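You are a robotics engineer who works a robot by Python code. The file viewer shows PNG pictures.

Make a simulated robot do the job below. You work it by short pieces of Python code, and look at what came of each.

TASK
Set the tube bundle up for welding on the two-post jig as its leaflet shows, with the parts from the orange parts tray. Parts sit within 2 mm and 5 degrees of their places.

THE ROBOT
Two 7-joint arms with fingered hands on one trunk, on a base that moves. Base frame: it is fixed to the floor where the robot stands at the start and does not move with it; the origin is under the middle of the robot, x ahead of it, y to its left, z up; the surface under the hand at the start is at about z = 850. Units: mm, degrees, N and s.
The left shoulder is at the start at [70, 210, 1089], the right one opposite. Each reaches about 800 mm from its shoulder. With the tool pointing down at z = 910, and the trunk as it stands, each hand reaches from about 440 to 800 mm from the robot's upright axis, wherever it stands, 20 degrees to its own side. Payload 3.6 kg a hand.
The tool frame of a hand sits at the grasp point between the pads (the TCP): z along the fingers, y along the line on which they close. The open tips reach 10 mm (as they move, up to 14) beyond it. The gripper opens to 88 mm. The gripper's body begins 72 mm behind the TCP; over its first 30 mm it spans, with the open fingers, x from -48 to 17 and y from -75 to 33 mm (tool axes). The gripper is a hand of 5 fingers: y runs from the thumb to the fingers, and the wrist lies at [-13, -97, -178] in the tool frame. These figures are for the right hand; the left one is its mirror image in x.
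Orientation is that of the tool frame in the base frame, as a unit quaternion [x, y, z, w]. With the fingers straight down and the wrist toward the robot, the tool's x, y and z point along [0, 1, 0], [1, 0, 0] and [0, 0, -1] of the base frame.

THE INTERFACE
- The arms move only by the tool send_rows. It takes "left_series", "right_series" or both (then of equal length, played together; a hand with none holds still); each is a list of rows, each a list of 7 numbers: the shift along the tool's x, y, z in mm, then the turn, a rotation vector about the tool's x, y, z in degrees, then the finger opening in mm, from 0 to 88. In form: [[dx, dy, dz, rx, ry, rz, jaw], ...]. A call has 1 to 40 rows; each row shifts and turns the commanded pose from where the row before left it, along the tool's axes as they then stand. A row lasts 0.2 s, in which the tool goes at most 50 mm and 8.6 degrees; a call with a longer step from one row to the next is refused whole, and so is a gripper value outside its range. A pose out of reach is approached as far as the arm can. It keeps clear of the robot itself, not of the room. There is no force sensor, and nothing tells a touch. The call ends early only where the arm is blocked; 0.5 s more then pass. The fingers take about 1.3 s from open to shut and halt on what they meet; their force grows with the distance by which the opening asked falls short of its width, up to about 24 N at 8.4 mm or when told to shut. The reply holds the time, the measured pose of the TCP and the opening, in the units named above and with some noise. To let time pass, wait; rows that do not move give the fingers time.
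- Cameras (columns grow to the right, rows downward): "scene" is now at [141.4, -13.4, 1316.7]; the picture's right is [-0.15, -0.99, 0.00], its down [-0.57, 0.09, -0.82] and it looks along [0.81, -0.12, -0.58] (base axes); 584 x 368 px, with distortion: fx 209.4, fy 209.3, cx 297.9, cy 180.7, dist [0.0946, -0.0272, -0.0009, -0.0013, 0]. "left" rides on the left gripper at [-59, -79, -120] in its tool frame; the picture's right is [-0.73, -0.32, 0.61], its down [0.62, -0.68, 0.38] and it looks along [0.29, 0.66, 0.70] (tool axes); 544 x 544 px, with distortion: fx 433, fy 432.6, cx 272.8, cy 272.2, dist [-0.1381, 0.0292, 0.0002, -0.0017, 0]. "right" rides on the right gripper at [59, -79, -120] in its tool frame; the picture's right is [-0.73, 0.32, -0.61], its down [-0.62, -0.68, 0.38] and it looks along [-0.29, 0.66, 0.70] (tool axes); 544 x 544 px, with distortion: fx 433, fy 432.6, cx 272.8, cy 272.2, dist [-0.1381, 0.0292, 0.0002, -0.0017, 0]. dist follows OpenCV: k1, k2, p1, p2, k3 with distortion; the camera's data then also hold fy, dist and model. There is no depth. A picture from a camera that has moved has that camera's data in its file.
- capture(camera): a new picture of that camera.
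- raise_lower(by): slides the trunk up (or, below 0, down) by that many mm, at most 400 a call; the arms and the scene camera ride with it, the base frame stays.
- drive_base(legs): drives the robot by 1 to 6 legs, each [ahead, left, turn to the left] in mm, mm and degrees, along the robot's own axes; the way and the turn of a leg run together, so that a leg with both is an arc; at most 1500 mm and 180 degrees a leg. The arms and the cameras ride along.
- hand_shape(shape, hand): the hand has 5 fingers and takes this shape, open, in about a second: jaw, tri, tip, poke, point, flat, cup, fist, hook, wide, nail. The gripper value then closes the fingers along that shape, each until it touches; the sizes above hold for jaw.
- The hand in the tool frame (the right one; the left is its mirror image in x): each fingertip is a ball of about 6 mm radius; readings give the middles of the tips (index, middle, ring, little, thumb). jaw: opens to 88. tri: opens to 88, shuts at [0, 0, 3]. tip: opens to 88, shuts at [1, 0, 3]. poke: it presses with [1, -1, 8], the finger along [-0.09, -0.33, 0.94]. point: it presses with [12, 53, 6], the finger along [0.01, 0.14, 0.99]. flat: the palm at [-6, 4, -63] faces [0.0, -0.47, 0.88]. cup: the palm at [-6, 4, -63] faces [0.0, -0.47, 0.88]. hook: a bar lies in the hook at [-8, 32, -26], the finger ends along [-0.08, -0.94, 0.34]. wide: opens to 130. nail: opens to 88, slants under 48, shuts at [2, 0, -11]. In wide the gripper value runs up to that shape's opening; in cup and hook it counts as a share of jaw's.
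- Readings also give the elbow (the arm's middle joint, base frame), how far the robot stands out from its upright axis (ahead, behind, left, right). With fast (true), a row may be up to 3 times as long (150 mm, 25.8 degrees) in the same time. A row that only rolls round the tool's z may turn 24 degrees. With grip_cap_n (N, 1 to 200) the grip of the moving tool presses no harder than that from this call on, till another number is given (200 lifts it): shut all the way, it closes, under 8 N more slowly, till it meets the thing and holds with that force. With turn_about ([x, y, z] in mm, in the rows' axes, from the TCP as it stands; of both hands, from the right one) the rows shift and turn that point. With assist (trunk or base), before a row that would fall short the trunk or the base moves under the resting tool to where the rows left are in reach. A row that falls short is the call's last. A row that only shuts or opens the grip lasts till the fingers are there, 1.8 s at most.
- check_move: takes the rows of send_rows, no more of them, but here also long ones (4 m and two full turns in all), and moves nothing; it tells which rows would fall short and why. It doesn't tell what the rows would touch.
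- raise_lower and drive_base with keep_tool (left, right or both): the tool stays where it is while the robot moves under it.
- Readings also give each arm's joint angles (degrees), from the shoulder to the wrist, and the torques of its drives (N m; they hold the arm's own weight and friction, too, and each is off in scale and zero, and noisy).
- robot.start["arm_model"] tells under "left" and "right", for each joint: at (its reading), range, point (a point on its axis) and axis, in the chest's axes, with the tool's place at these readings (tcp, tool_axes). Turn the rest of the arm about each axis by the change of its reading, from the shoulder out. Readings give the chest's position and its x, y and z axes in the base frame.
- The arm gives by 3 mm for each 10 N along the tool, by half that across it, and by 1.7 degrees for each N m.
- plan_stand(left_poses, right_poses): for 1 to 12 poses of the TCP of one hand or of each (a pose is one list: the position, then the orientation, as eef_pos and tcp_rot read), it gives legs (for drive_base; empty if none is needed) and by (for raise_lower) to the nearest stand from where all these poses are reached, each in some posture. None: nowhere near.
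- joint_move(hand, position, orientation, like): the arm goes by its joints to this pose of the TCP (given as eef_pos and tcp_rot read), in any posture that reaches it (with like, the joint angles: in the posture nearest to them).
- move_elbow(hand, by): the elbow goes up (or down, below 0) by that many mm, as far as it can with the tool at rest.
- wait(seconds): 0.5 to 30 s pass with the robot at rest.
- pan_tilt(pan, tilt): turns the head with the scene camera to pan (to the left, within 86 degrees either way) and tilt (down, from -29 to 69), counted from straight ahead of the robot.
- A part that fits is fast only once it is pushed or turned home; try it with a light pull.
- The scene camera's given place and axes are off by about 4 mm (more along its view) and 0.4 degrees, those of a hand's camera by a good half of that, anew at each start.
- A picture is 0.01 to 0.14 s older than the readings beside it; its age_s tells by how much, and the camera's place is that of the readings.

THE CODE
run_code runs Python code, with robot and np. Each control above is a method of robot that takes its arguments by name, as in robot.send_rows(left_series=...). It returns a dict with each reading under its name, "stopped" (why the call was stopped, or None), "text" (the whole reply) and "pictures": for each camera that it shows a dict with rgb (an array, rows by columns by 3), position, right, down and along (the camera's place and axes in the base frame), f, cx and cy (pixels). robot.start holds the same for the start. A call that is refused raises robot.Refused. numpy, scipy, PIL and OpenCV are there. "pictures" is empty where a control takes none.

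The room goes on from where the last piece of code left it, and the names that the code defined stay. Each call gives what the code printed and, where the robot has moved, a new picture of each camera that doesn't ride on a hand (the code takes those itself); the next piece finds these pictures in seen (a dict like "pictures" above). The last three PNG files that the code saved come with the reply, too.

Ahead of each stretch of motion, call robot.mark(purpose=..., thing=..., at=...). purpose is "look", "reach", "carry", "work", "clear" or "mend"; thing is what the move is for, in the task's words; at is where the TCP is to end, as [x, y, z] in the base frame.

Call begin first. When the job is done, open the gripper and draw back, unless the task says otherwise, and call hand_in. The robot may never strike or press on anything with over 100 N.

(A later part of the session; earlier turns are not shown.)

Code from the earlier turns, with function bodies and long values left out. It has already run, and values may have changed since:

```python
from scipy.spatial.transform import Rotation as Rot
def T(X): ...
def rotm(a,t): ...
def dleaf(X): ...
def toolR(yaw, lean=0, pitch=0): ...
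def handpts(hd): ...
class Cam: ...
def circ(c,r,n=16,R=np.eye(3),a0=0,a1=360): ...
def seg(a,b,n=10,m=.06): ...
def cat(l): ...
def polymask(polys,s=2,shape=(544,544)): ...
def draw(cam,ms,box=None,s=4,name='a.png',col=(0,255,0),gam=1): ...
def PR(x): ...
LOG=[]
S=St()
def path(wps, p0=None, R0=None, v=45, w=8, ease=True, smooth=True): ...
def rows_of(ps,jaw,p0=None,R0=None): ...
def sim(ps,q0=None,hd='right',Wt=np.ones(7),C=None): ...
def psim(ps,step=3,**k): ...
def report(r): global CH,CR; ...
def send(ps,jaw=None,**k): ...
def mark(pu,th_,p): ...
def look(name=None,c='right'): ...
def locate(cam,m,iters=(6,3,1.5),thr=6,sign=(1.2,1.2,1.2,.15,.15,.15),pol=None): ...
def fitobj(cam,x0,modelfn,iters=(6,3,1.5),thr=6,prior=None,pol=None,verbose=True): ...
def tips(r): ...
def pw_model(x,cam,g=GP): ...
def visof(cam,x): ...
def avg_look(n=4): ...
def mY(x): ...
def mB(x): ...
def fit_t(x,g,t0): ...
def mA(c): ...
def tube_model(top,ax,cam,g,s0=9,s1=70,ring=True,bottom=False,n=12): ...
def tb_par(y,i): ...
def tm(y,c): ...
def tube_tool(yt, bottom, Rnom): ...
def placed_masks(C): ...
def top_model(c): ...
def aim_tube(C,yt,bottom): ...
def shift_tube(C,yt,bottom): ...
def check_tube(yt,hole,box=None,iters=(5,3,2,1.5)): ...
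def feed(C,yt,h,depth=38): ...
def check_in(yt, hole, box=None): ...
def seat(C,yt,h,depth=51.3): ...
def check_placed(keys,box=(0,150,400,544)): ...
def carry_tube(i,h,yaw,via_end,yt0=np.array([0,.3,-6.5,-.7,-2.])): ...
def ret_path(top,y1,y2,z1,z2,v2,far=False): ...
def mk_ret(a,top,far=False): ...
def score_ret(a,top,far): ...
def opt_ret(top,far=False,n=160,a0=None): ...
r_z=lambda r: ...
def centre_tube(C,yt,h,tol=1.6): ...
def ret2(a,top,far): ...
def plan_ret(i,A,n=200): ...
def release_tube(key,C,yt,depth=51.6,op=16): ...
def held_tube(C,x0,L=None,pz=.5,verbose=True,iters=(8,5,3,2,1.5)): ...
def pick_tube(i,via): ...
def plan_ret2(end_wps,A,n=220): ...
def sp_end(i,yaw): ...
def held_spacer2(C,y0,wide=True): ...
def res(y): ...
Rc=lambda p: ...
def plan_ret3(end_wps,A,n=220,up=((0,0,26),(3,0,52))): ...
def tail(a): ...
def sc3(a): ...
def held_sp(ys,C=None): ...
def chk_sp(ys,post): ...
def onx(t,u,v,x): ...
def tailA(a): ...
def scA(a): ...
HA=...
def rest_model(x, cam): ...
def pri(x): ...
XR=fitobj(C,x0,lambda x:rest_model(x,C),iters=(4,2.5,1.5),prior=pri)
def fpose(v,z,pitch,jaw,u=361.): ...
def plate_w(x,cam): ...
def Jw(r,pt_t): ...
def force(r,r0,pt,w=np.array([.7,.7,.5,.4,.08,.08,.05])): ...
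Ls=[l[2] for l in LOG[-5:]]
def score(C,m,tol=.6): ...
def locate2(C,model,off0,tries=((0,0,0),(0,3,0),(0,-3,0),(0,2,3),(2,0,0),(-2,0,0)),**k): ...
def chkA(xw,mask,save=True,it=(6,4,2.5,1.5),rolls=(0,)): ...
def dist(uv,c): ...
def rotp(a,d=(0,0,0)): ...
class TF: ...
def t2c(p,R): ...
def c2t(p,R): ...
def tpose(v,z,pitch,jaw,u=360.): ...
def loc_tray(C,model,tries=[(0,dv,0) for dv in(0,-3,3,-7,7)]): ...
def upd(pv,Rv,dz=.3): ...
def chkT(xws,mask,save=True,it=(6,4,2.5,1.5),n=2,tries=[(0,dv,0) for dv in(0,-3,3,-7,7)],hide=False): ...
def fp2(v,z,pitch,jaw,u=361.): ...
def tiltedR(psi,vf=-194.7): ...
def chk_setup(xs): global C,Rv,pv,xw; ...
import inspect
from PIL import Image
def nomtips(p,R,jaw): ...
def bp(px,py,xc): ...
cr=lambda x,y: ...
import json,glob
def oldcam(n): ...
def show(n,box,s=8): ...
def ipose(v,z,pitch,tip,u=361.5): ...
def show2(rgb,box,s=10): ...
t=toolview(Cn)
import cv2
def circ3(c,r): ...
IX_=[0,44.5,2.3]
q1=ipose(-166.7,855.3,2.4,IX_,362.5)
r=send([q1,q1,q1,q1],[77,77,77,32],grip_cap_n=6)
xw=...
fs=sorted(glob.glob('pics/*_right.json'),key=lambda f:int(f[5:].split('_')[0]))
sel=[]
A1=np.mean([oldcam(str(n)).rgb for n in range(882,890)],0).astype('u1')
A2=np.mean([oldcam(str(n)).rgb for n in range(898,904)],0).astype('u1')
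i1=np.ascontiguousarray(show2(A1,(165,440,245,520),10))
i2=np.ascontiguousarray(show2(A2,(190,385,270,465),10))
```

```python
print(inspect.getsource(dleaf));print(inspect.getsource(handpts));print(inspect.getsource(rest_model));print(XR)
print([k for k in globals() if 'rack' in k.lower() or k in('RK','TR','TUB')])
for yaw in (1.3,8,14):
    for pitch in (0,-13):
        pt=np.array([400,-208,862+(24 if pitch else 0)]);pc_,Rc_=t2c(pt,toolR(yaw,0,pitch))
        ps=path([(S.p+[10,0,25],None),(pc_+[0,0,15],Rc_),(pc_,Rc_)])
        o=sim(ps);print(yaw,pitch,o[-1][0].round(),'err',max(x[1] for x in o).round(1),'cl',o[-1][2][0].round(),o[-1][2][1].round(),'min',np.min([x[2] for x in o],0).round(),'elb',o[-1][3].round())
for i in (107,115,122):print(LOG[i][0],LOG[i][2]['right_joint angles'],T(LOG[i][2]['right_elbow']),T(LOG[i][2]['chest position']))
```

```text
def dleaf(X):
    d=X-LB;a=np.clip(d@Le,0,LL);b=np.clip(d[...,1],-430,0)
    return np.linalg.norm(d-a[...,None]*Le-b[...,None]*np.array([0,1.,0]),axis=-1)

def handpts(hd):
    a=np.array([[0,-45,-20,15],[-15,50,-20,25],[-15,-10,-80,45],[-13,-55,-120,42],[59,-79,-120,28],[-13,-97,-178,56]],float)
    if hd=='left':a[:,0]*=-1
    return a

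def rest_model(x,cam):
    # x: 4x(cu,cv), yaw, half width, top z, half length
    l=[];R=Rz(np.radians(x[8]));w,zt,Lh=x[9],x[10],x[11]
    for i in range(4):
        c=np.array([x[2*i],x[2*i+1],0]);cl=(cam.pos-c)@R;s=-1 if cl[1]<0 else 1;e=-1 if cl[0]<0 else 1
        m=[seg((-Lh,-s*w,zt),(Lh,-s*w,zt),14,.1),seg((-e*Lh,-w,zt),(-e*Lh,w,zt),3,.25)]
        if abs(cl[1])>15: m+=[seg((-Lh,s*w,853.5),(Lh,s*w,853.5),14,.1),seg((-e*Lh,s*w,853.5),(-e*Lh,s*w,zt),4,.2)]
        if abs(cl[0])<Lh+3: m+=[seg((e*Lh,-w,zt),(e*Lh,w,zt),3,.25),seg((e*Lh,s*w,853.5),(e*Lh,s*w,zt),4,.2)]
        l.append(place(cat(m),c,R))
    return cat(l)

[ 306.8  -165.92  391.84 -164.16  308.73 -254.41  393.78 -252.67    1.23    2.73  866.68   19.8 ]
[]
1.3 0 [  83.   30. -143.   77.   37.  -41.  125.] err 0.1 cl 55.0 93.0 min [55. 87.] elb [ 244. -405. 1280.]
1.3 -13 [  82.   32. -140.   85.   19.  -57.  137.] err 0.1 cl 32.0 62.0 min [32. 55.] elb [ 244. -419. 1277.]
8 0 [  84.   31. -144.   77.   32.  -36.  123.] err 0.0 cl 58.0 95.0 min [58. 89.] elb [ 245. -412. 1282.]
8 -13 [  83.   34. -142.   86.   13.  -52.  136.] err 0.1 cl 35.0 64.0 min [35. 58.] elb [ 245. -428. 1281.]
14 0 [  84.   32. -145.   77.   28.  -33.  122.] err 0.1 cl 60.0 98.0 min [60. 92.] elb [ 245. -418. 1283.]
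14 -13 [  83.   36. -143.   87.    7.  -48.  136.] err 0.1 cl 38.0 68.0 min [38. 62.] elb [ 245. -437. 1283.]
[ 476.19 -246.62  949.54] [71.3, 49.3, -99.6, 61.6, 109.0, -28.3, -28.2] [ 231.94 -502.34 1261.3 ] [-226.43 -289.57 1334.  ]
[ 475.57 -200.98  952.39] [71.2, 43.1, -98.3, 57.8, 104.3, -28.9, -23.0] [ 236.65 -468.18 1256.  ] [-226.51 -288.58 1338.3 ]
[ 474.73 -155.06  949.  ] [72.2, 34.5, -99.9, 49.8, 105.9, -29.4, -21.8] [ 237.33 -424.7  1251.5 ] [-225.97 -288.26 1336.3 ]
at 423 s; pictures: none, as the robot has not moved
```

```python
TF.pc=S.p.copy();TF.pt=TF.pc+[-4.7,23.6,-.3];TF.phi=2.3
def tp_(u,v,z,yaw,pitch=0,lean=0,tip=(0,0,0)):
    R=toolR(yaw,lean,pitch);return t2c(np.array([u,v,z],float)-R@np.array(tip,float),R)
M1=tp_(376,-212,890,50,0)
mark('mend','second steel plate',M1[0])
ps=path([(S.p+[0,0,16],None),M1],v=20,w=7)
print(robot.check_move(right_series=rows_of(ps,32))['text'].split('\n')[0]);psim(ps)
r=send(ps,32)
r=robot.hand_shape(shape='tip',hand='right');report(r);print(r['right_fingertips']);S.jaw=88.
TH_=[0.2,-30.8,3]
M2=tp_(370.5,-212.7,880,5.6,-5,0,TH_);print(M2[0])
ps=path([M2],v=20,w=7)
print(robot.check_move(right_series=rows_of(ps,48))['text'].split('\n')[0]);psim(ps,step=2)
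```

```text
every row is in reach
0 [ 368. -236.  870.] [  66.   46. -108.   64.  -46.   32.  105.] err 0.0 cl [ 63. 149.] elb [ 226. -489. 1233.]
3 [ 371. -236.  886.] [  77.   48. -125.   76.  -52.   13.  134.] err 0.0 cl [ 79. 124.] elb [ 236. -498. 1271.]
6 [ 380. -235.  890.] [  89.   41. -147.   83.   -7.   -9.  119.] err 0.0 cl [ 79. 105.] elb [ 247. -464. 1309.]
7 [ 381. -235.  890.] [  89.   41. -147.   83.   -3.  -11.  117.] err 0.0 cl [ 77. 103.] elb [ 247. -463. 1309.]
min clearance [ 63. 103.] max err 0.1
t 425.1 stop None tcp [ 379.57 -235.49  890.4 ] d [-1.1  -0.38  0.1 ] dR [ 0.  -0.3  0.1] open 32.5
 q [90.4, 41.1, -147.8, 84.6, -6.3, -11.5, 119.9] elb [ 245.39 -464.05 1309.3 ] cl [ 77. 100.] chest [-226.42 -289.71 1333.7 ] tq [15.06, -0.9, 2.28, -0.51, 0.0, -0.12, -0.01]
["right joints allow a turn about the tool's z of: [140.0, -80.0]"]
t 426.0 stop None tcp [ 379.42 -235.36  890.2 ] d [-1.26 -0.26 -0.1 ] dR [ 0.  -0.3  0.4] open 76.9
 q [90.4, 41.0, -147.8, 84.6, -6.4, -11.4, 119.9] elb [ 245.39 -464.05 1309.3 ] cl [ 76. 100.] chest [-226.35 -289.64 1333.6 ] tq [15.19, -0.42, 2.49, 0.08, -0.04, 0.02, 0.02]
[[0.0, 46.1, 2.9], [-6.9, -2.3, -40.2], [-20.4, -5.7, -47.1], [-29.5, -6.9, -51.8], [1.4, -47.9, 2.4]]
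[ 405.37 -232.04  885.97]
every row is in reach
0 [ 382. -235.  890.] [  90.   41. -147.   84.    0.  -14.  116.] err 0.0 cl [75. 99.] elb [ 248. -462. 1308.]
2 [ 390. -234.  889.] [  89.   39. -147.   86.    9.  -25.  119.] err 0.1 cl [66. 87.] elb [ 249. -453. 1306.]
4 [ 397. -233.  887.] [  88.   36. -146.   86.   17.  -35.  124.] err 0.0 cl [58. 79.] elb [ 249. -440. 1302.]
6 [ 404. -232.  886.] [  87.   34. -144.   85.   25.  -44.  128.] err 0.0 cl [53. 75.] elb [ 248. -425. 1294.]
7 [ 405. -232.  886.] [  86.   33. -143.   84.   26.  -45.  129.] err 0.0 cl [52. 75.] elb [ 248. -423. 1293.]
min clearance [52. 75.] max err 0.1
at 426 s; pictures: scene
```

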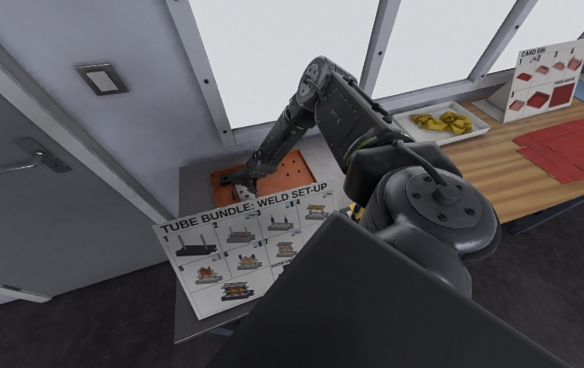

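```python
mark('mend','second steel plate',M2[0])
r=send(ps,[70,55]+[48]*(len(ps)-2));print(r['right_fingertips'])
C=look('r.png')
```

```text
t 428.1 stop None tcp [ 405.1  -232.75  884.6 ] d [-0.27 -0.71 -1.37] dR [0.  0.1 0.3] open 48.6
 q [74.0, 42.0, -121.4, 84.5, 22.3, -50.4, 113.2] elb [ 235.86 -468.03 1254.4 ] cl [43. 72.] chest [-226.61 -288.24 1337.2 ] tq [14.19, 0.57, 2.88, 0.86, -0.36, -0.04, 0.07]
["right joints allow a turn about the tool's z of: [100.0, -120.0]"]
[[0.3, 28.6, 4.0], [-7.4, -3.0, -39.8], [-21.0, -6.0, -45.9], [-29.5, -6.9, -51.8], [0.3, -31.0, 3.1]]
at 428 s; pictures: scene, r.png
```

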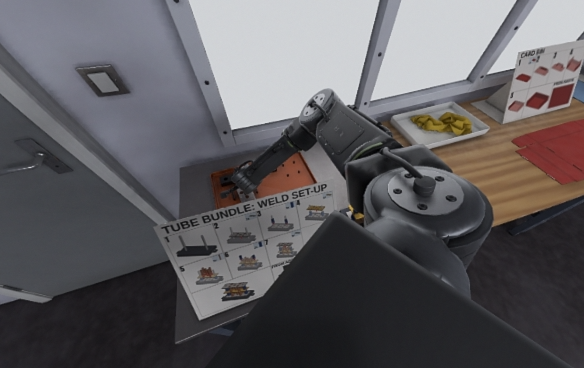

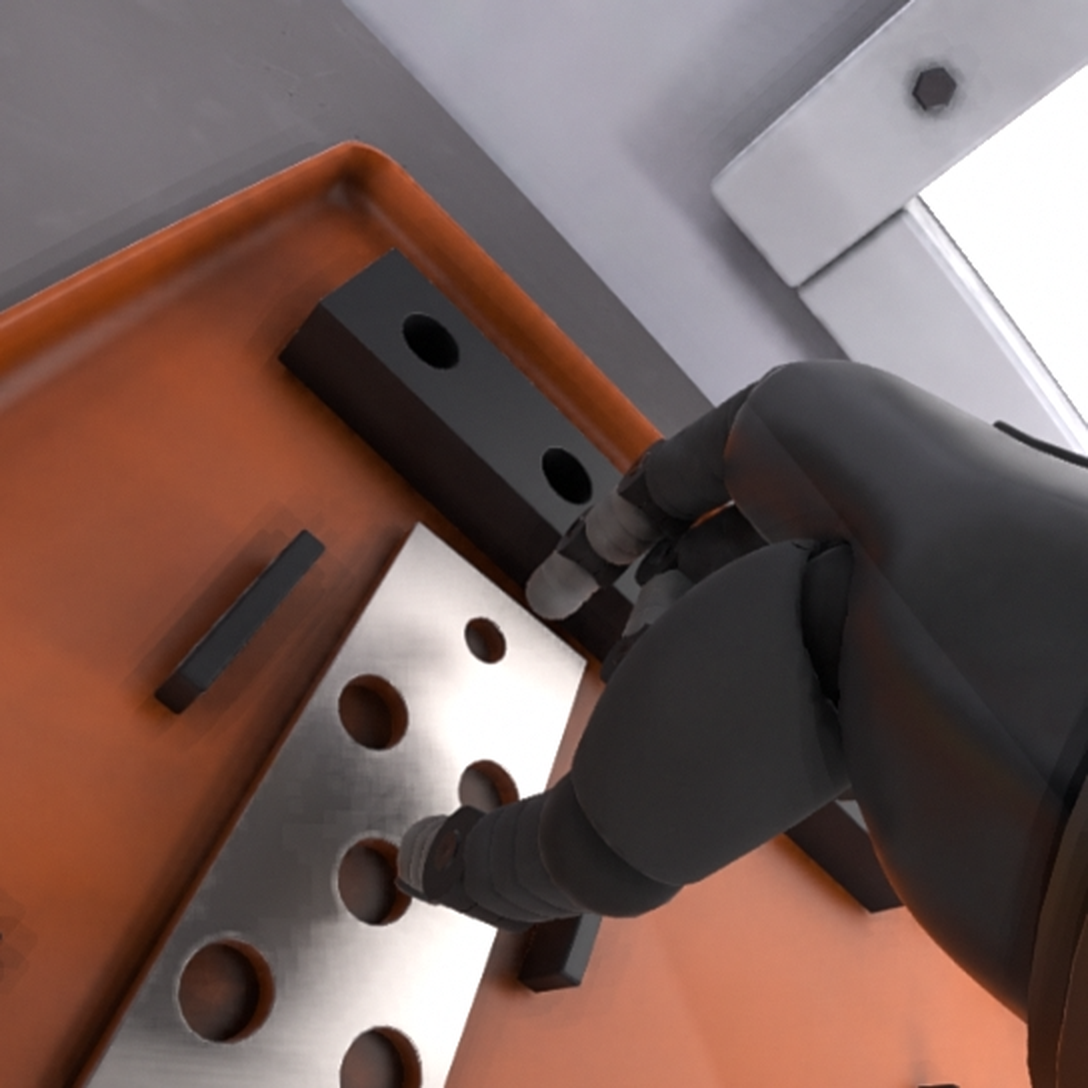

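```python
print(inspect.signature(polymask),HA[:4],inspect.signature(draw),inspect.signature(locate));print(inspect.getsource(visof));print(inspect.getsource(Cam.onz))
HT=[(390,812),(470,798),(566,765),(595,680),(520,600),(565,515),(636,440),(770,360),(1088,415),(1088,1088),(1015,1088),(875,875),(846,808),(684,896),(622,925),(508,940),(390,890)]
XP=np.array([369.47,-212.79,859.4,0,0,5.6])
def locT(xp,mask,n=3,tries=((0,0,0),(3,0,0),(-3,0,0),(0,3,0),(0,-3,0))):
    C=avg_look(n);C.mask=polymask([mask]);C.vis=visof(C,xp)
    pv,Rv=loc_tray(C,lambda c:cat([rest_model(XR,c),pw_model(xp,c)]),tries);return C,pv,Rv
C,pv,Rv=locT(XP,HT)
print('thumb',pv+Rv@[.3,-31,3.1],'index',pv+Rv@[.3,29.3,3.7])
for nm,px in [('rack bottom near-left',(279,358)),('rack bottom near-right',(870,911))]:print(nm,C.onz(np.array([px])/2-.25,853.4))
for z in (874,876,878,880,882,884):print(z,C.onz(np.array([(322,300),(394,250)])/2-.25,z).round(1).tolist())
_=draw(C,[rest_model(XR,C),pw_model(XP,C)],(40,100,484,544),2.6,'a.png',gam=.7)
```

```text
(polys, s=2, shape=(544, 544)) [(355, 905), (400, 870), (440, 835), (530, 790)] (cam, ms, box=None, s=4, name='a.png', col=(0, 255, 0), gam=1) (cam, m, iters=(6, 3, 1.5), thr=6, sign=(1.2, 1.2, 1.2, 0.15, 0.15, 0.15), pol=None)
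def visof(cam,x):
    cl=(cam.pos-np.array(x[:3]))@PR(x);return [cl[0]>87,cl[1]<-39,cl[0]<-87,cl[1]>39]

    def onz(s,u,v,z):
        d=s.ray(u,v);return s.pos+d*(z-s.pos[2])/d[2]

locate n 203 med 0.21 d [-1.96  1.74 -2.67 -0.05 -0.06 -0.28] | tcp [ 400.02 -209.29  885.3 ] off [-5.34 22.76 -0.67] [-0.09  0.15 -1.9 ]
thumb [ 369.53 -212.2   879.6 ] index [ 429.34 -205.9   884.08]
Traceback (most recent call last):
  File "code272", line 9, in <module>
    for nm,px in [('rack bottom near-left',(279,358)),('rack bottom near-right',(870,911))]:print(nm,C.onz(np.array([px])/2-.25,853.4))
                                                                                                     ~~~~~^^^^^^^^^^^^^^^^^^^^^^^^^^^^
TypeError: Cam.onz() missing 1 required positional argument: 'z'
at 428 s; pictures: none, as the robot has not moved
```

```python
for nm,px in [('rack bottom near-left',(279,358)),('rack bottom near-right',(870,911))]:print(nm,C.onz(px[0]/2-.25,px[1]/2-.25,853.4))
for z in (872,874,876,878,880,882,884):print(z,[C.onz(a/2-.25,b/2-.25,z).round(1).tolist() for a,b in [(322,300),(394,250),(431,340),(566,475)]])
_=draw(C,[rest_model(XR,C),pw_model(XP,C)],(40,100,484,544),3,'a.png',gam=.7)
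```

```text
rack bottom near-left [ 453.82 -129.89  853.4 ]
rack bottom near-right [ 459.51 -359.58  853.4 ]
872 [[457.5, -129.0, 872.0], [491.6, -128.6, 872.0], [475.9, -151.6, 872.0], [476.7, -198.6, 872.0]]
874 [[455.1, -129.5, 874.0], [488.6, -129.1, 874.0], [473.2, -151.7, 874.0], [474.0, -198.0, 874.0]]
876 [[452.6, -130.0, 876.0], [485.7, -129.6, 876.0], [470.5, -151.8, 876.0], [471.3, -197.4, 876.0]]
878 [[450.2, -130.5, 878.0], [482.7, -130.1, 878.0], [467.8, -152.0, 878.0], [468.6, -196.8, 878.0]]
880 [[447.8, -131.0, 880.0], [479.8, -130.6, 880.0], [465.1, -152.1, 880.0], [465.9, -196.2, 880.0]]
882 [[445.4, -131.5, 882.0], [476.8, -131.1, 882.0], [462.4, -152.3, 882.0], [463.1, -195.6, 882.0]]
884 [[443.0, -132.0, 884.0], [473.9, -131.6, 884.0], [459.7, -152.4, 884.0], [460.4, -195.0, 884.0]]
at 428 s; pictures: a.png
```

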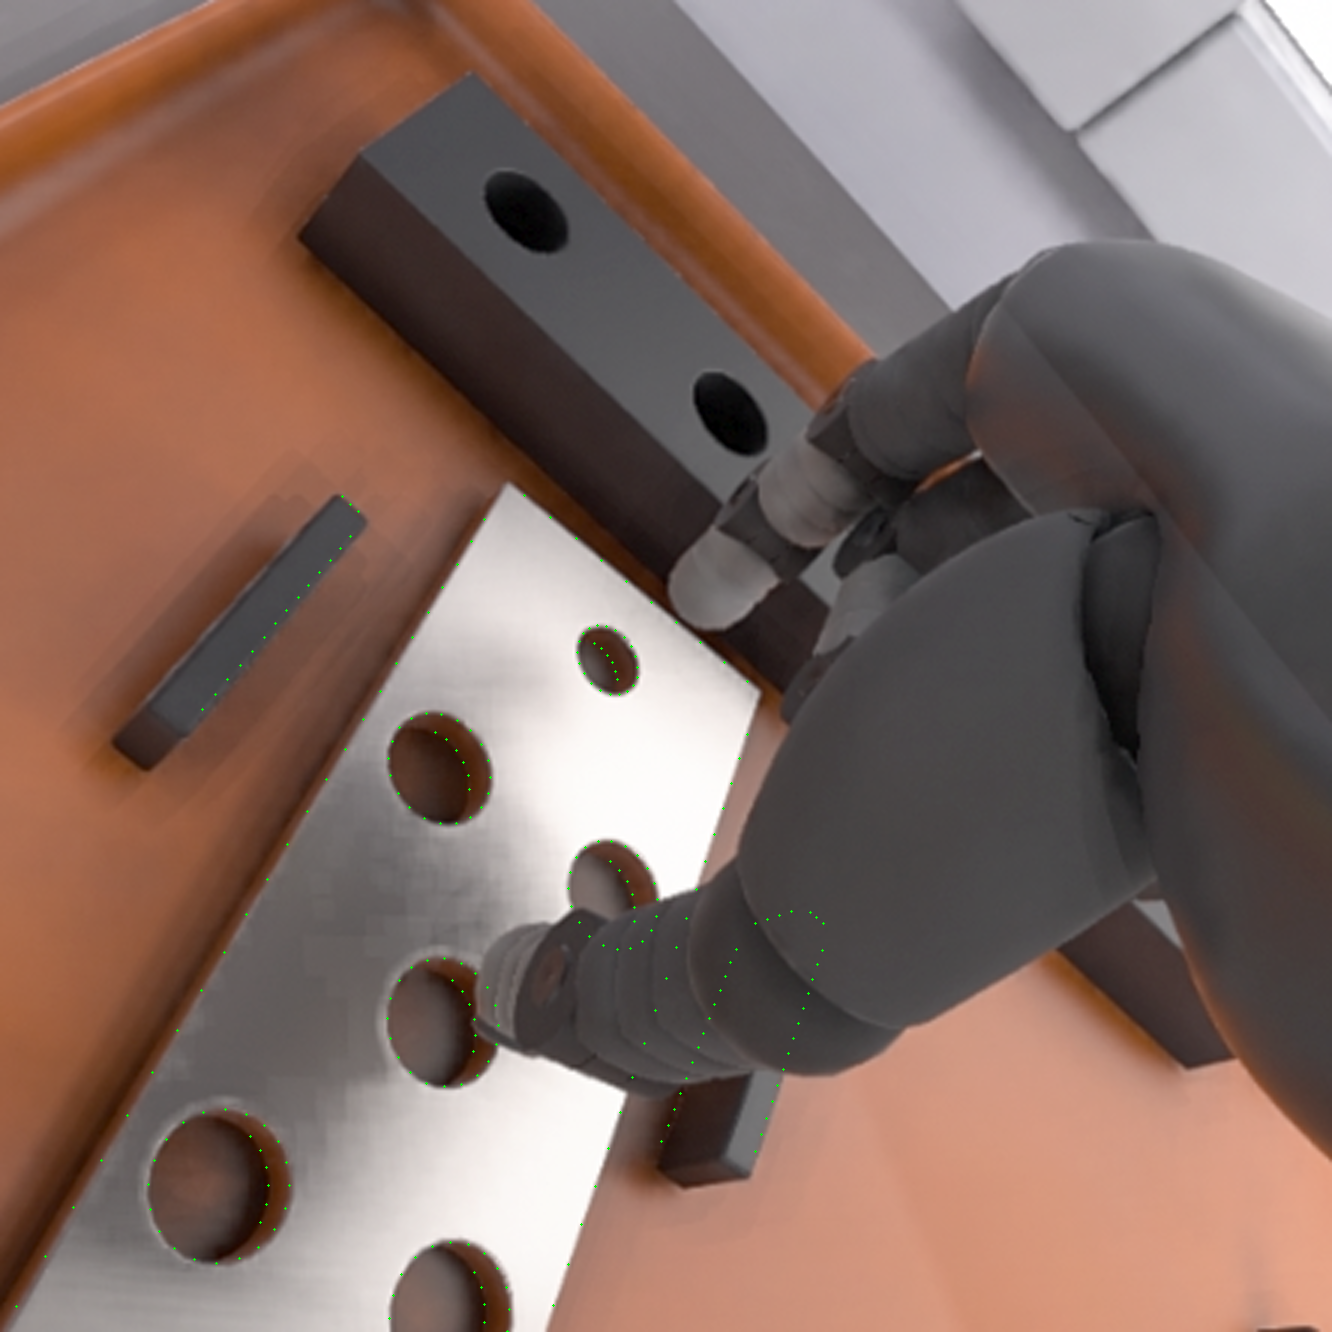

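```python
TF.pc=S.p.copy();TF.pt=TF.pc+[-5.3,23.0,0];TF.phi=2.0
TH_=[.2,-31,3.1]
N1=tp_(370.6,-212.7,868,5.6,-6.5,0,TH_);N2=tp_(370.6,-212.7,861.3,5.6,-6.5,0,TH_)
mark('mend','second steel plate',N2[0])
ps=path([N1],v=5,w=1,ease=False)+path([N2],*N1,v=3,ease=False)
r=send(ps,48);print(tips(r));force(r,LOG[-2][2],[0,-31,6])
def chkP(xws,mask,box=(40,100,484,544),n=3):
    global C,xw,pv,Rv
    C=avg_look(n);C.mask=polymask([mask])
    pv,Rv=loc_tray(C,lambda c:cat([rest_model(XR,c),rack_model()]),[(0,0,0),(2,0,0),(-2,0,0),(0,2,0),(0,-2,0),(0,0,2.5)]);best=None
    for x0 in xws:
        C.vis=visof(C,x0)
        x=fitobj(C,x0,lambda y:pw_model(y,C),iters=(6,4,2.5,1.5),verbose=False);s_=score(C,pw_model(x,C))
        if best is None or s_>best[0]:best=(s_,x)
    xw=best[1];print('plate',best)
    tp=np.array(tips(S.r))[[0,2]]@Rv.T+pv;print('tips world',tp.round(1).tolist());print('tips in plate',((tp-xw[:3])@PR(xw)).round(1).tolist())
    print('plate ends',[(xw[:3]+PR(xw)@[s,0,0]).round(1).tolist() for s in(-75,75)],'tool in plate',np.degrees(Rot.from_matrix(PR(xw).T@Rv@toolR(0).T).as_rotvec()).round(1))
    _=draw(C,[rest_model(XR,C),rack_model(),pw_model(xw,C),tp],box,3,'a.png',gam=.7)
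def rack_model():
    a=np.array([453.85,-129.8,875.]);ey=np.array([.0248,-1,0]);ex=np.array([1,.0248,0])
    return cat([seg(a,a+ey*90,16),seg(a,a+ex*33.3,8),seg(a+ex*33.3,a+ex*33.3+ey*80,12),seg(a,a-[0,0,21.6],6),seg(a-[0,0,21.6],a-[0,0,21.6]+ey*55,10),circ(a+ex*17.4+ey*22.3,7.4,12),circ(a+ex*17.1+ey*68.2,7.4,12)])
chkP([XP],HT)
```

```text
t 429.9 stop None tcp [ 404.54 -232.02  867.1 ] d [-1.71  0.88 -0.79] dR [-0.   0.1 -0. ] open 48.8
 q [70.8, 40.3, -120.6, 81.2, 18.7, -50.5, 116.0] elb [ 233.8  -461.96 1242.1 ] cl [35. 79.] chest [-227.09 -288.49 1337.2 ] tq [13.74, 0.55, 2.95, 0.61, -0.19, 0.08, 0.05]
["right joints allow a turn about the tool's z of: [100.0, -120.0]"]
[[0.3, 28.6, 4.0], [-7.4, -3.0, -39.8], [0.3, -31.0, 3.1]]
F on world [-0.3  0.1 -1.4] sd [1.1 0.6 1.9] res [ 0.28  0.15  0.42 -0.43  0.06  0.03 -0.01]
locate n 83 med 0.24 d [-1.65 -5.1   1.02 -1.02  0.19  0.11] | tcp [ 402.26 -209.6   867.89] off [-3.99 23.3   0.01] [-0.34  0.49 -2.75]
plate (146, array([ 370.67, -211.96,  859.35,   -0.28,    0.34,    5.11]))
tips world [[431.0, -206.9, 866.9], [371.8, -211.9, 861.6]]
tips in plate [[60.5, -0.3, 7.9], [1.2, -0.1, 2.2]]
plate ends [[296.0, -218.6, 859.8], [445.4, -205.3, 858.9]] tool in plate [-0.  -6.3 -0.3]
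at 430 s; pictures: scene, a.png
```

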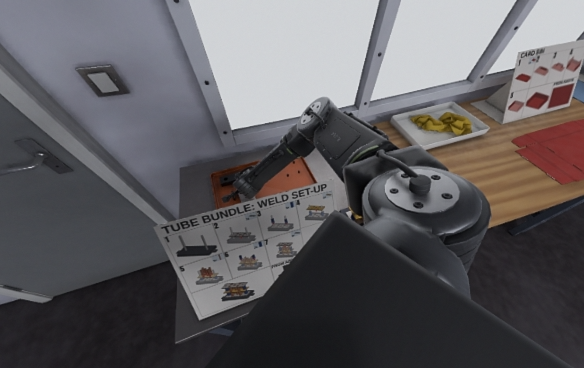

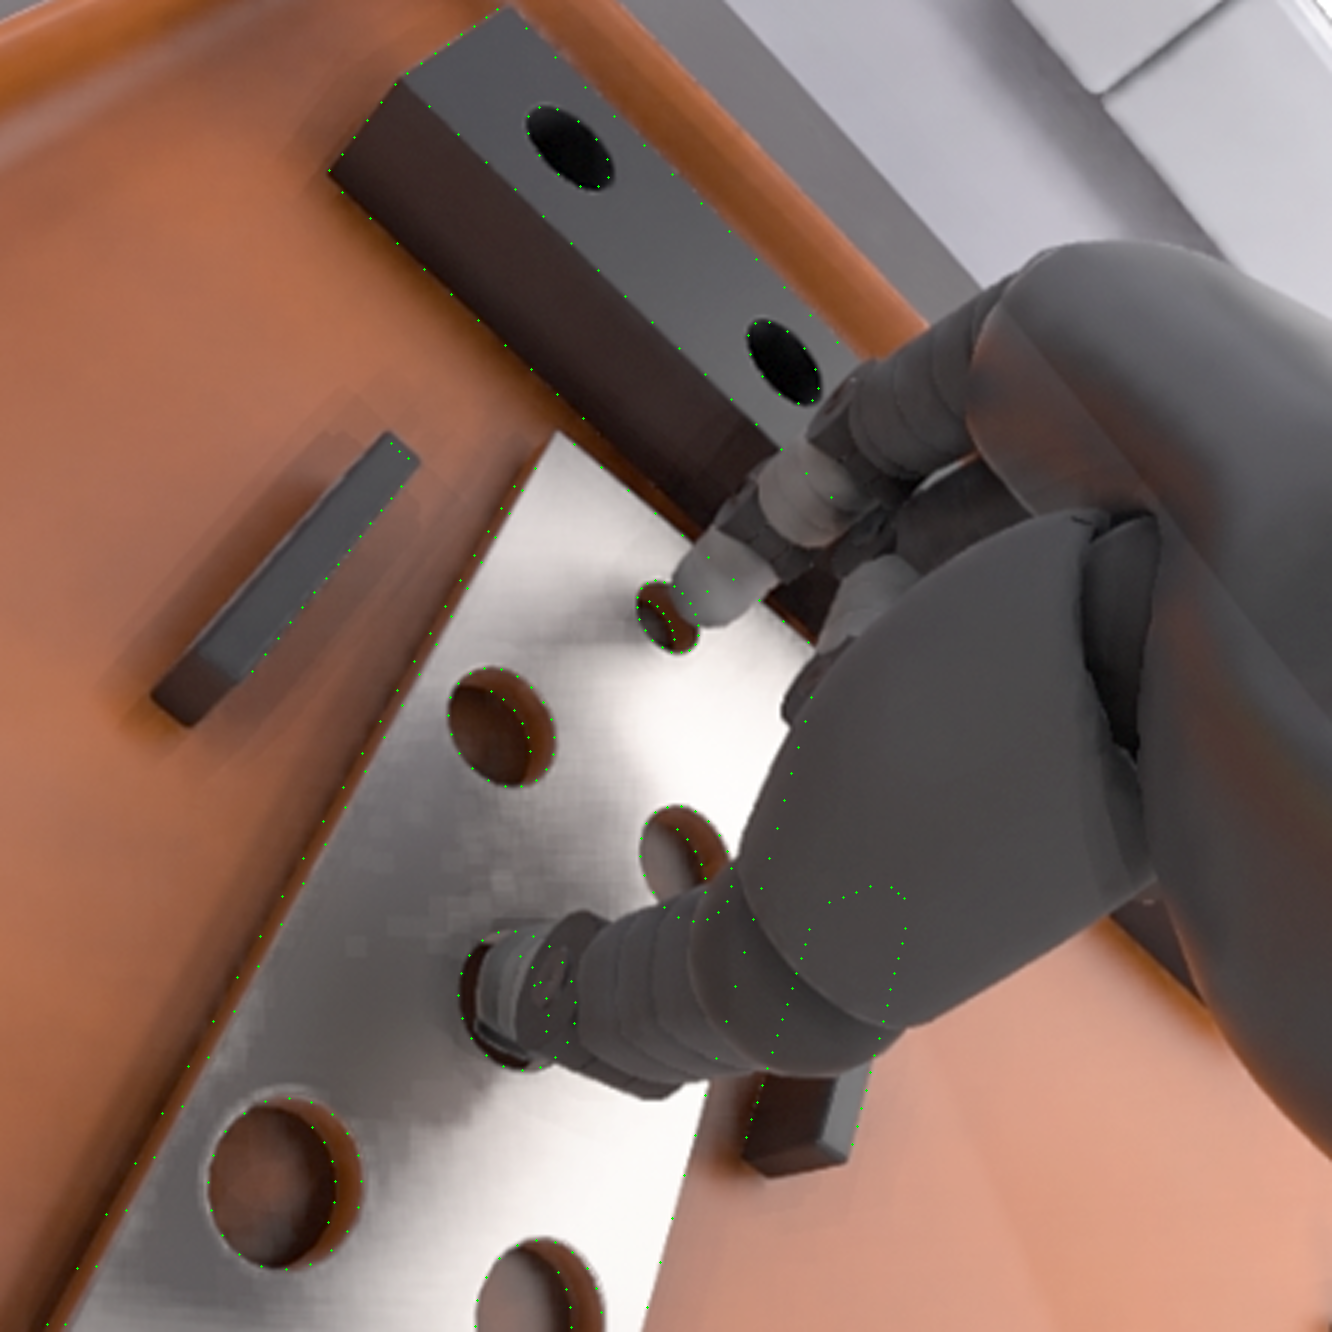

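```python
TH2=[.2,-42.8,2.4]
N3=tp_(358.5,-213.5,860.4,5.3,-6,0,TH2);N4=tp_(358.5,-213.5,860.0,5.3,0,0,TH2)
print(N3[0]-S.p)
mark('mend','second steel plate',N4[0])
ps=[(S.p*.5+N3[0]*.5,N3[1]),N3,N3]+path([N4],*N3,v=3,w=1.3,ease=False)
r=send(ps,[60,72]+[72]*(len(ps)-2));print(tips(r));force(r,LOG[-3][2],[0,0,6])
HT2=[(352,925),(420,860),(520,795),(566,765),(595,680),(600,600),(545,545),(565,500),(636,440),(770,360),(1088,415),(1088,1088),(1015,1088),(875,875),(846,815),(690,930),(600,960),(500,1000),(410,1005),(352,985)]
chkP([np.array([358.5,-213.3,859.4,0,0,5.2])],HT2)
```

```text
[-0.28  0.13 -0.63]
t 432.6 stop None tcp [ 406.27 -234.01  863.4 ] d [-0.19 -1.3   1.  ] dR [ 0.1 -0.1 -0.1] open 73.1
 q [72.0, 39.4, -120.8, 77.6, 29.8, -45.4, 108.1] elb [ 234.23 -454.19 1244.8 ] cl [46. 92.] chest [-226.89 -289.18 1337.8 ] tq [14.75, 0.98, 2.92, -0.23, -0.32, -0.04, 0.04]
["right joints allow a turn about the tool's z of: [80.0, -100.0]"]
[[0.5, 41.6, 4.2], [-7.4, -3.0, -39.8], [0.3, -43.2, 3.7]]
F on world [ 1.4  0.2 -1.7] sd [1.1 0.6 1.9] res [ 0.78  0.2   0.24 -0.64  0.1   0.05 -0.03]
locate n 74 med 0.32 d [ 0.14 -2.65  2.77 -0.52 -0.15  0.44] | tcp [ 403.44 -209.1   860.87] off [-3.02 23.61 -1.53] [ 0.21  0.32 -2.51]
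plate (119, array([ 359.14, -213.11,  857.53,    0.13,    0.14,    6.23]))
tips world [[444.8, -205.1, 856.5], [360.3, -212.4, 857.4]]
tips in plate [[86.0, -1.3, -0.9], [1.3, 0.6, -0.1]]
plate ends [[284.6, -221.3, 857.7], [433.7, -205.0, 857.4]] tool in plate [ 0.1  0.2 -1.4]
at 433 s; pictures: scene, a.png
```

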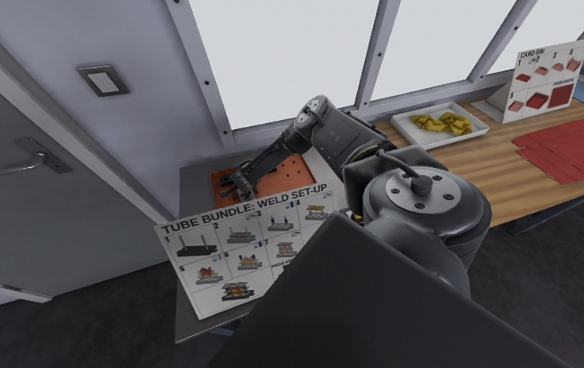

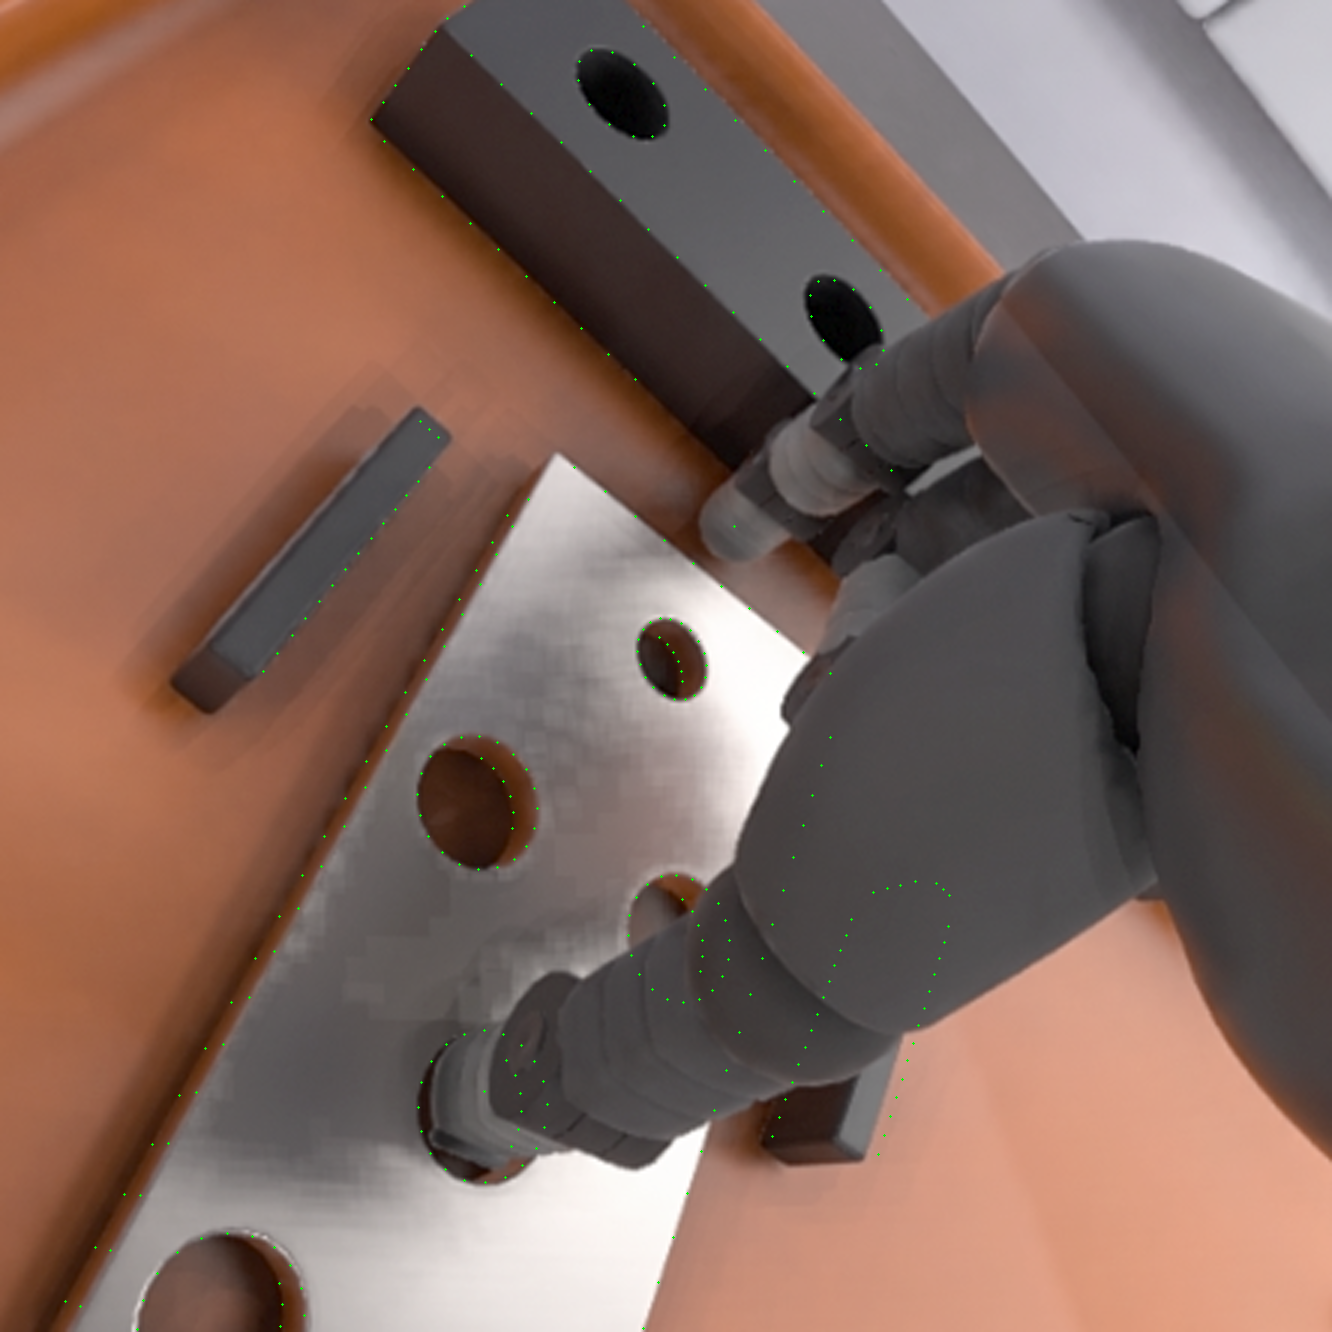

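```python
r=send([(S.p,S.R)],[52],grip_cap_n=7);print(tips(r))
q1=(S.p+[0,0,-1.8],S.R)
r=send([q1,q1],[52,52],grip_cap_n=7);print(tips(r))
r=send([q1,q1],[52,52],grip_cap_n=20);print(tips(r));force(r,LOG[-6][2],[0,0,6])
chkP([np.array([361,-213.1,859.4,0,0,6.]),np.array([364,-213.1,859.4,0,0,6.])],HT2)
```

```text
t 433.4 stop None tcp [ 404.61 -231.94  863.2 ] d [-1.85  0.76  0.8 ] dR [ 0.  -0.3 -0.1] open 73.0
 q [72.0, 39.4, -120.7, 77.6, 29.7, -45.5, 108.1] elb [ 233.12 -454.56 1246.9 ] cl [46. 92.] chest [-227.31 -289.22 1337.8 ] tq [13.22, 0.97, 2.1, 0.32, 0.0, 0.11, -0.06]
["right joints allow a turn about the tool's z of: [80.0, -100.0]"]
[[0.2, 36.8, 4.1], [-7.0, -3.1, -42.6], [-0.2, -38.5, 3.6]]
t 434.5 stop None tcp [ 406.51 -232.64  862.9 ] d [0.05 0.07 2.3 ] dR [ 0.1 -0.2 -0.1] open 64.7
 q [71.9, 39.3, -120.7, 77.4, 29.8, -45.3, 108.0] elb [ 229.76 -452.5  1244.5 ] cl [46. 92.] chest [-227.7  -289.68 1337.4 ] tq [10.33, 0.97, 1.68, 1.24, 0.1, 0.18, 0.03]
["right joints allow a turn about the tool's z of: [80.0, -100.0]"]
[[-0.1, 36.8, 3.1], [-6.1, -2.4, -48.7], [-0.2, -38.5, 3.6]]
t 435.2 stop None tcp [ 406.35 -232.37  863.1 ] d [-0.11  0.34  2.5 ] dR [ 0.1 -0.2 -0.1] open 62.8
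 q [72.0, 39.3, -120.7, 77.4, 29.9, -45.3, 108.0] elb [ 229.76 -452.5  1244.5 ] cl [46. 92.] chest [-227.93 -289.48 1337.4 ] tq [10.79, 0.68, 1.42, 0.74, 0.14, 0.12, -0.01]
["right joints allow a turn about the tool's z of: [80.0, -100.0]"]
[[-0.2, 35.9, 4.1], [-6.1, -2.4, -48.7], [-0.3, -37.5, 2.5]]
F on world [ 0.2  0.  -7.4] sd [1.1 0.6 1.9] res [ 0.18  0.24  0.42 -0.39  0.06  0.03 -0.02]
locate n 72 med 0.37 d [ 0.79 -3.13  0.31 -0.51 -0.19  0.21] | tcp [ 404.32 -208.67  861.38] off [-2.14 24.04  0.78] [ 0.23  0.19 -2.44]
plate (124, array([ 364.09, -212.79,  857.03,   -0.15,    0.11,    6.21]))
tips world [[440.1, -205.8, 857.2], [367.0, -212.1, 859.0]]
tips in plate [[76.3, -1.3, 0.3], [2.9, 0.3, 2.0]]
plate ends [[289.5, -220.9, 857.2], [438.6, -204.7, 856.9]] tool in plate [ 0.4  0.1 -1.3]
at 435 s; pictures: scene, a.png
```

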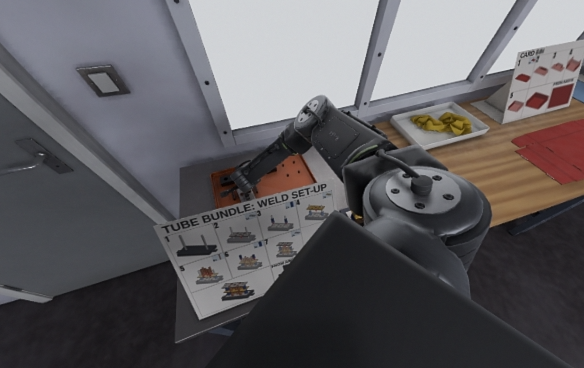

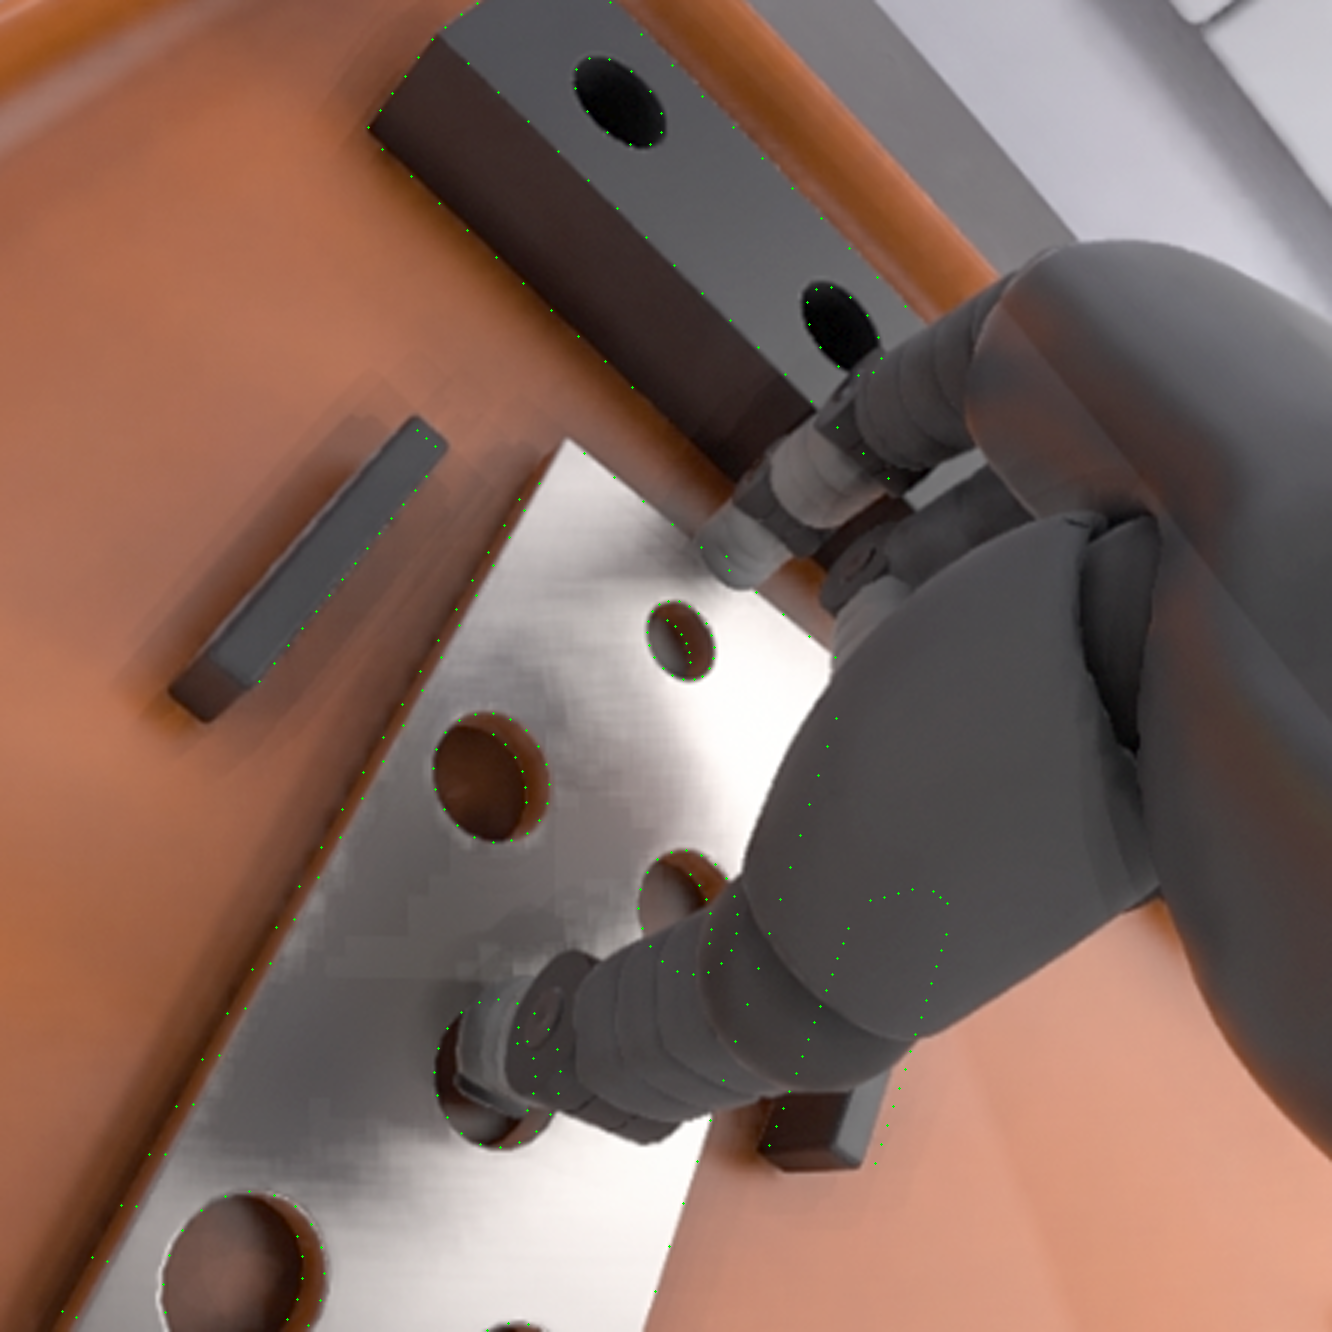

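```python
Pn,Rn=N4
def about(P,R,tip,dp,d=(0,0,0)):
    R2=R@rotm([1,0,0],np.radians(dp));return P+R@np.array(tip,float)-R2@np.array(tip,float)+np.array(d,float),R2
ey=Rn[:,1]
q0=(Pn+[0,0,1.0]-1.5*ey,Rn)
q1=about(Pn,Rn,[0,-43,3],1.0,np.array([0,0,.3])-1.5*ey)
q2=about(Pn,Rn,[0,-43,3],2.2,np.array([0,0,-.3])-2*ey)
q3=about(Pn,Rn,[0,-43,3],2.2,np.array([0,0,-.6])-3.5*ey)
r=send([q0,q0,q0,q1,q2,q3],[73]*6,grip_cap_n=7);print(tips(r));force(r,LOG[-7][2],[0,42,6])
chkP([np.array([357,-213.3,859.4,0,0,6.]),np.array([354,-213.5,859.4,0,0,6.])],HT2)
```

```text
t 436.9 stop None tcp [ 402.01 -233.15  863.2 ] d [-1.06 -0.01  3.05] dR [ 0.2 -0.9  0.1] open 74.9
 q [72.2, 39.3, -120.6, 77.2, 32.4, -44.8, 106.0] elb [ 236.98 -456.66 1246.6 ] cl [47. 93.] chest [-228.33 -289.8  1337.4 ] tq [10.77, 0.11, 1.2, 1.14, 0.38, 0.18, -0.09]
["right joints allow a turn about the tool's z of: [80.0, -100.0]"]
[[-0.9, 42.6, 3.2], [-6.1, -2.4, -48.7], [-0.4, -42.5, 2.8]]
F on world [-0.4 -0.1 -7.1] sd [1.3 0.5 1.8] res [ 0.58 -0.18  0.32 -0.39  0.06  0.01 -0.1 ]
locate n 76 med 0.37 d [ 1.82 -4.62  1.35 -0.52 -0.12  0.36] | tcp [ 401.02 -209.    861.37] off [-2.05 24.14  1.22] [ 0.32 -0.46 -2.55]
plate (126, array([ 360.32, -212.91,  857.46,    0.05,    0.19,    6.12]))
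tips world [[443.4, -206.4, 856.9], [358.6, -212.9, 859.8]]
tips in plate [[83.3, -2.3, -0.3], [-1.7, 0.2, 2.4]]
plate ends [[285.7, -220.9, 857.7], [434.9, -204.9, 857.2]] tool in plate [ 0.2  1.5 -1.4]
at 437 s; pictures: scene, a.png
```

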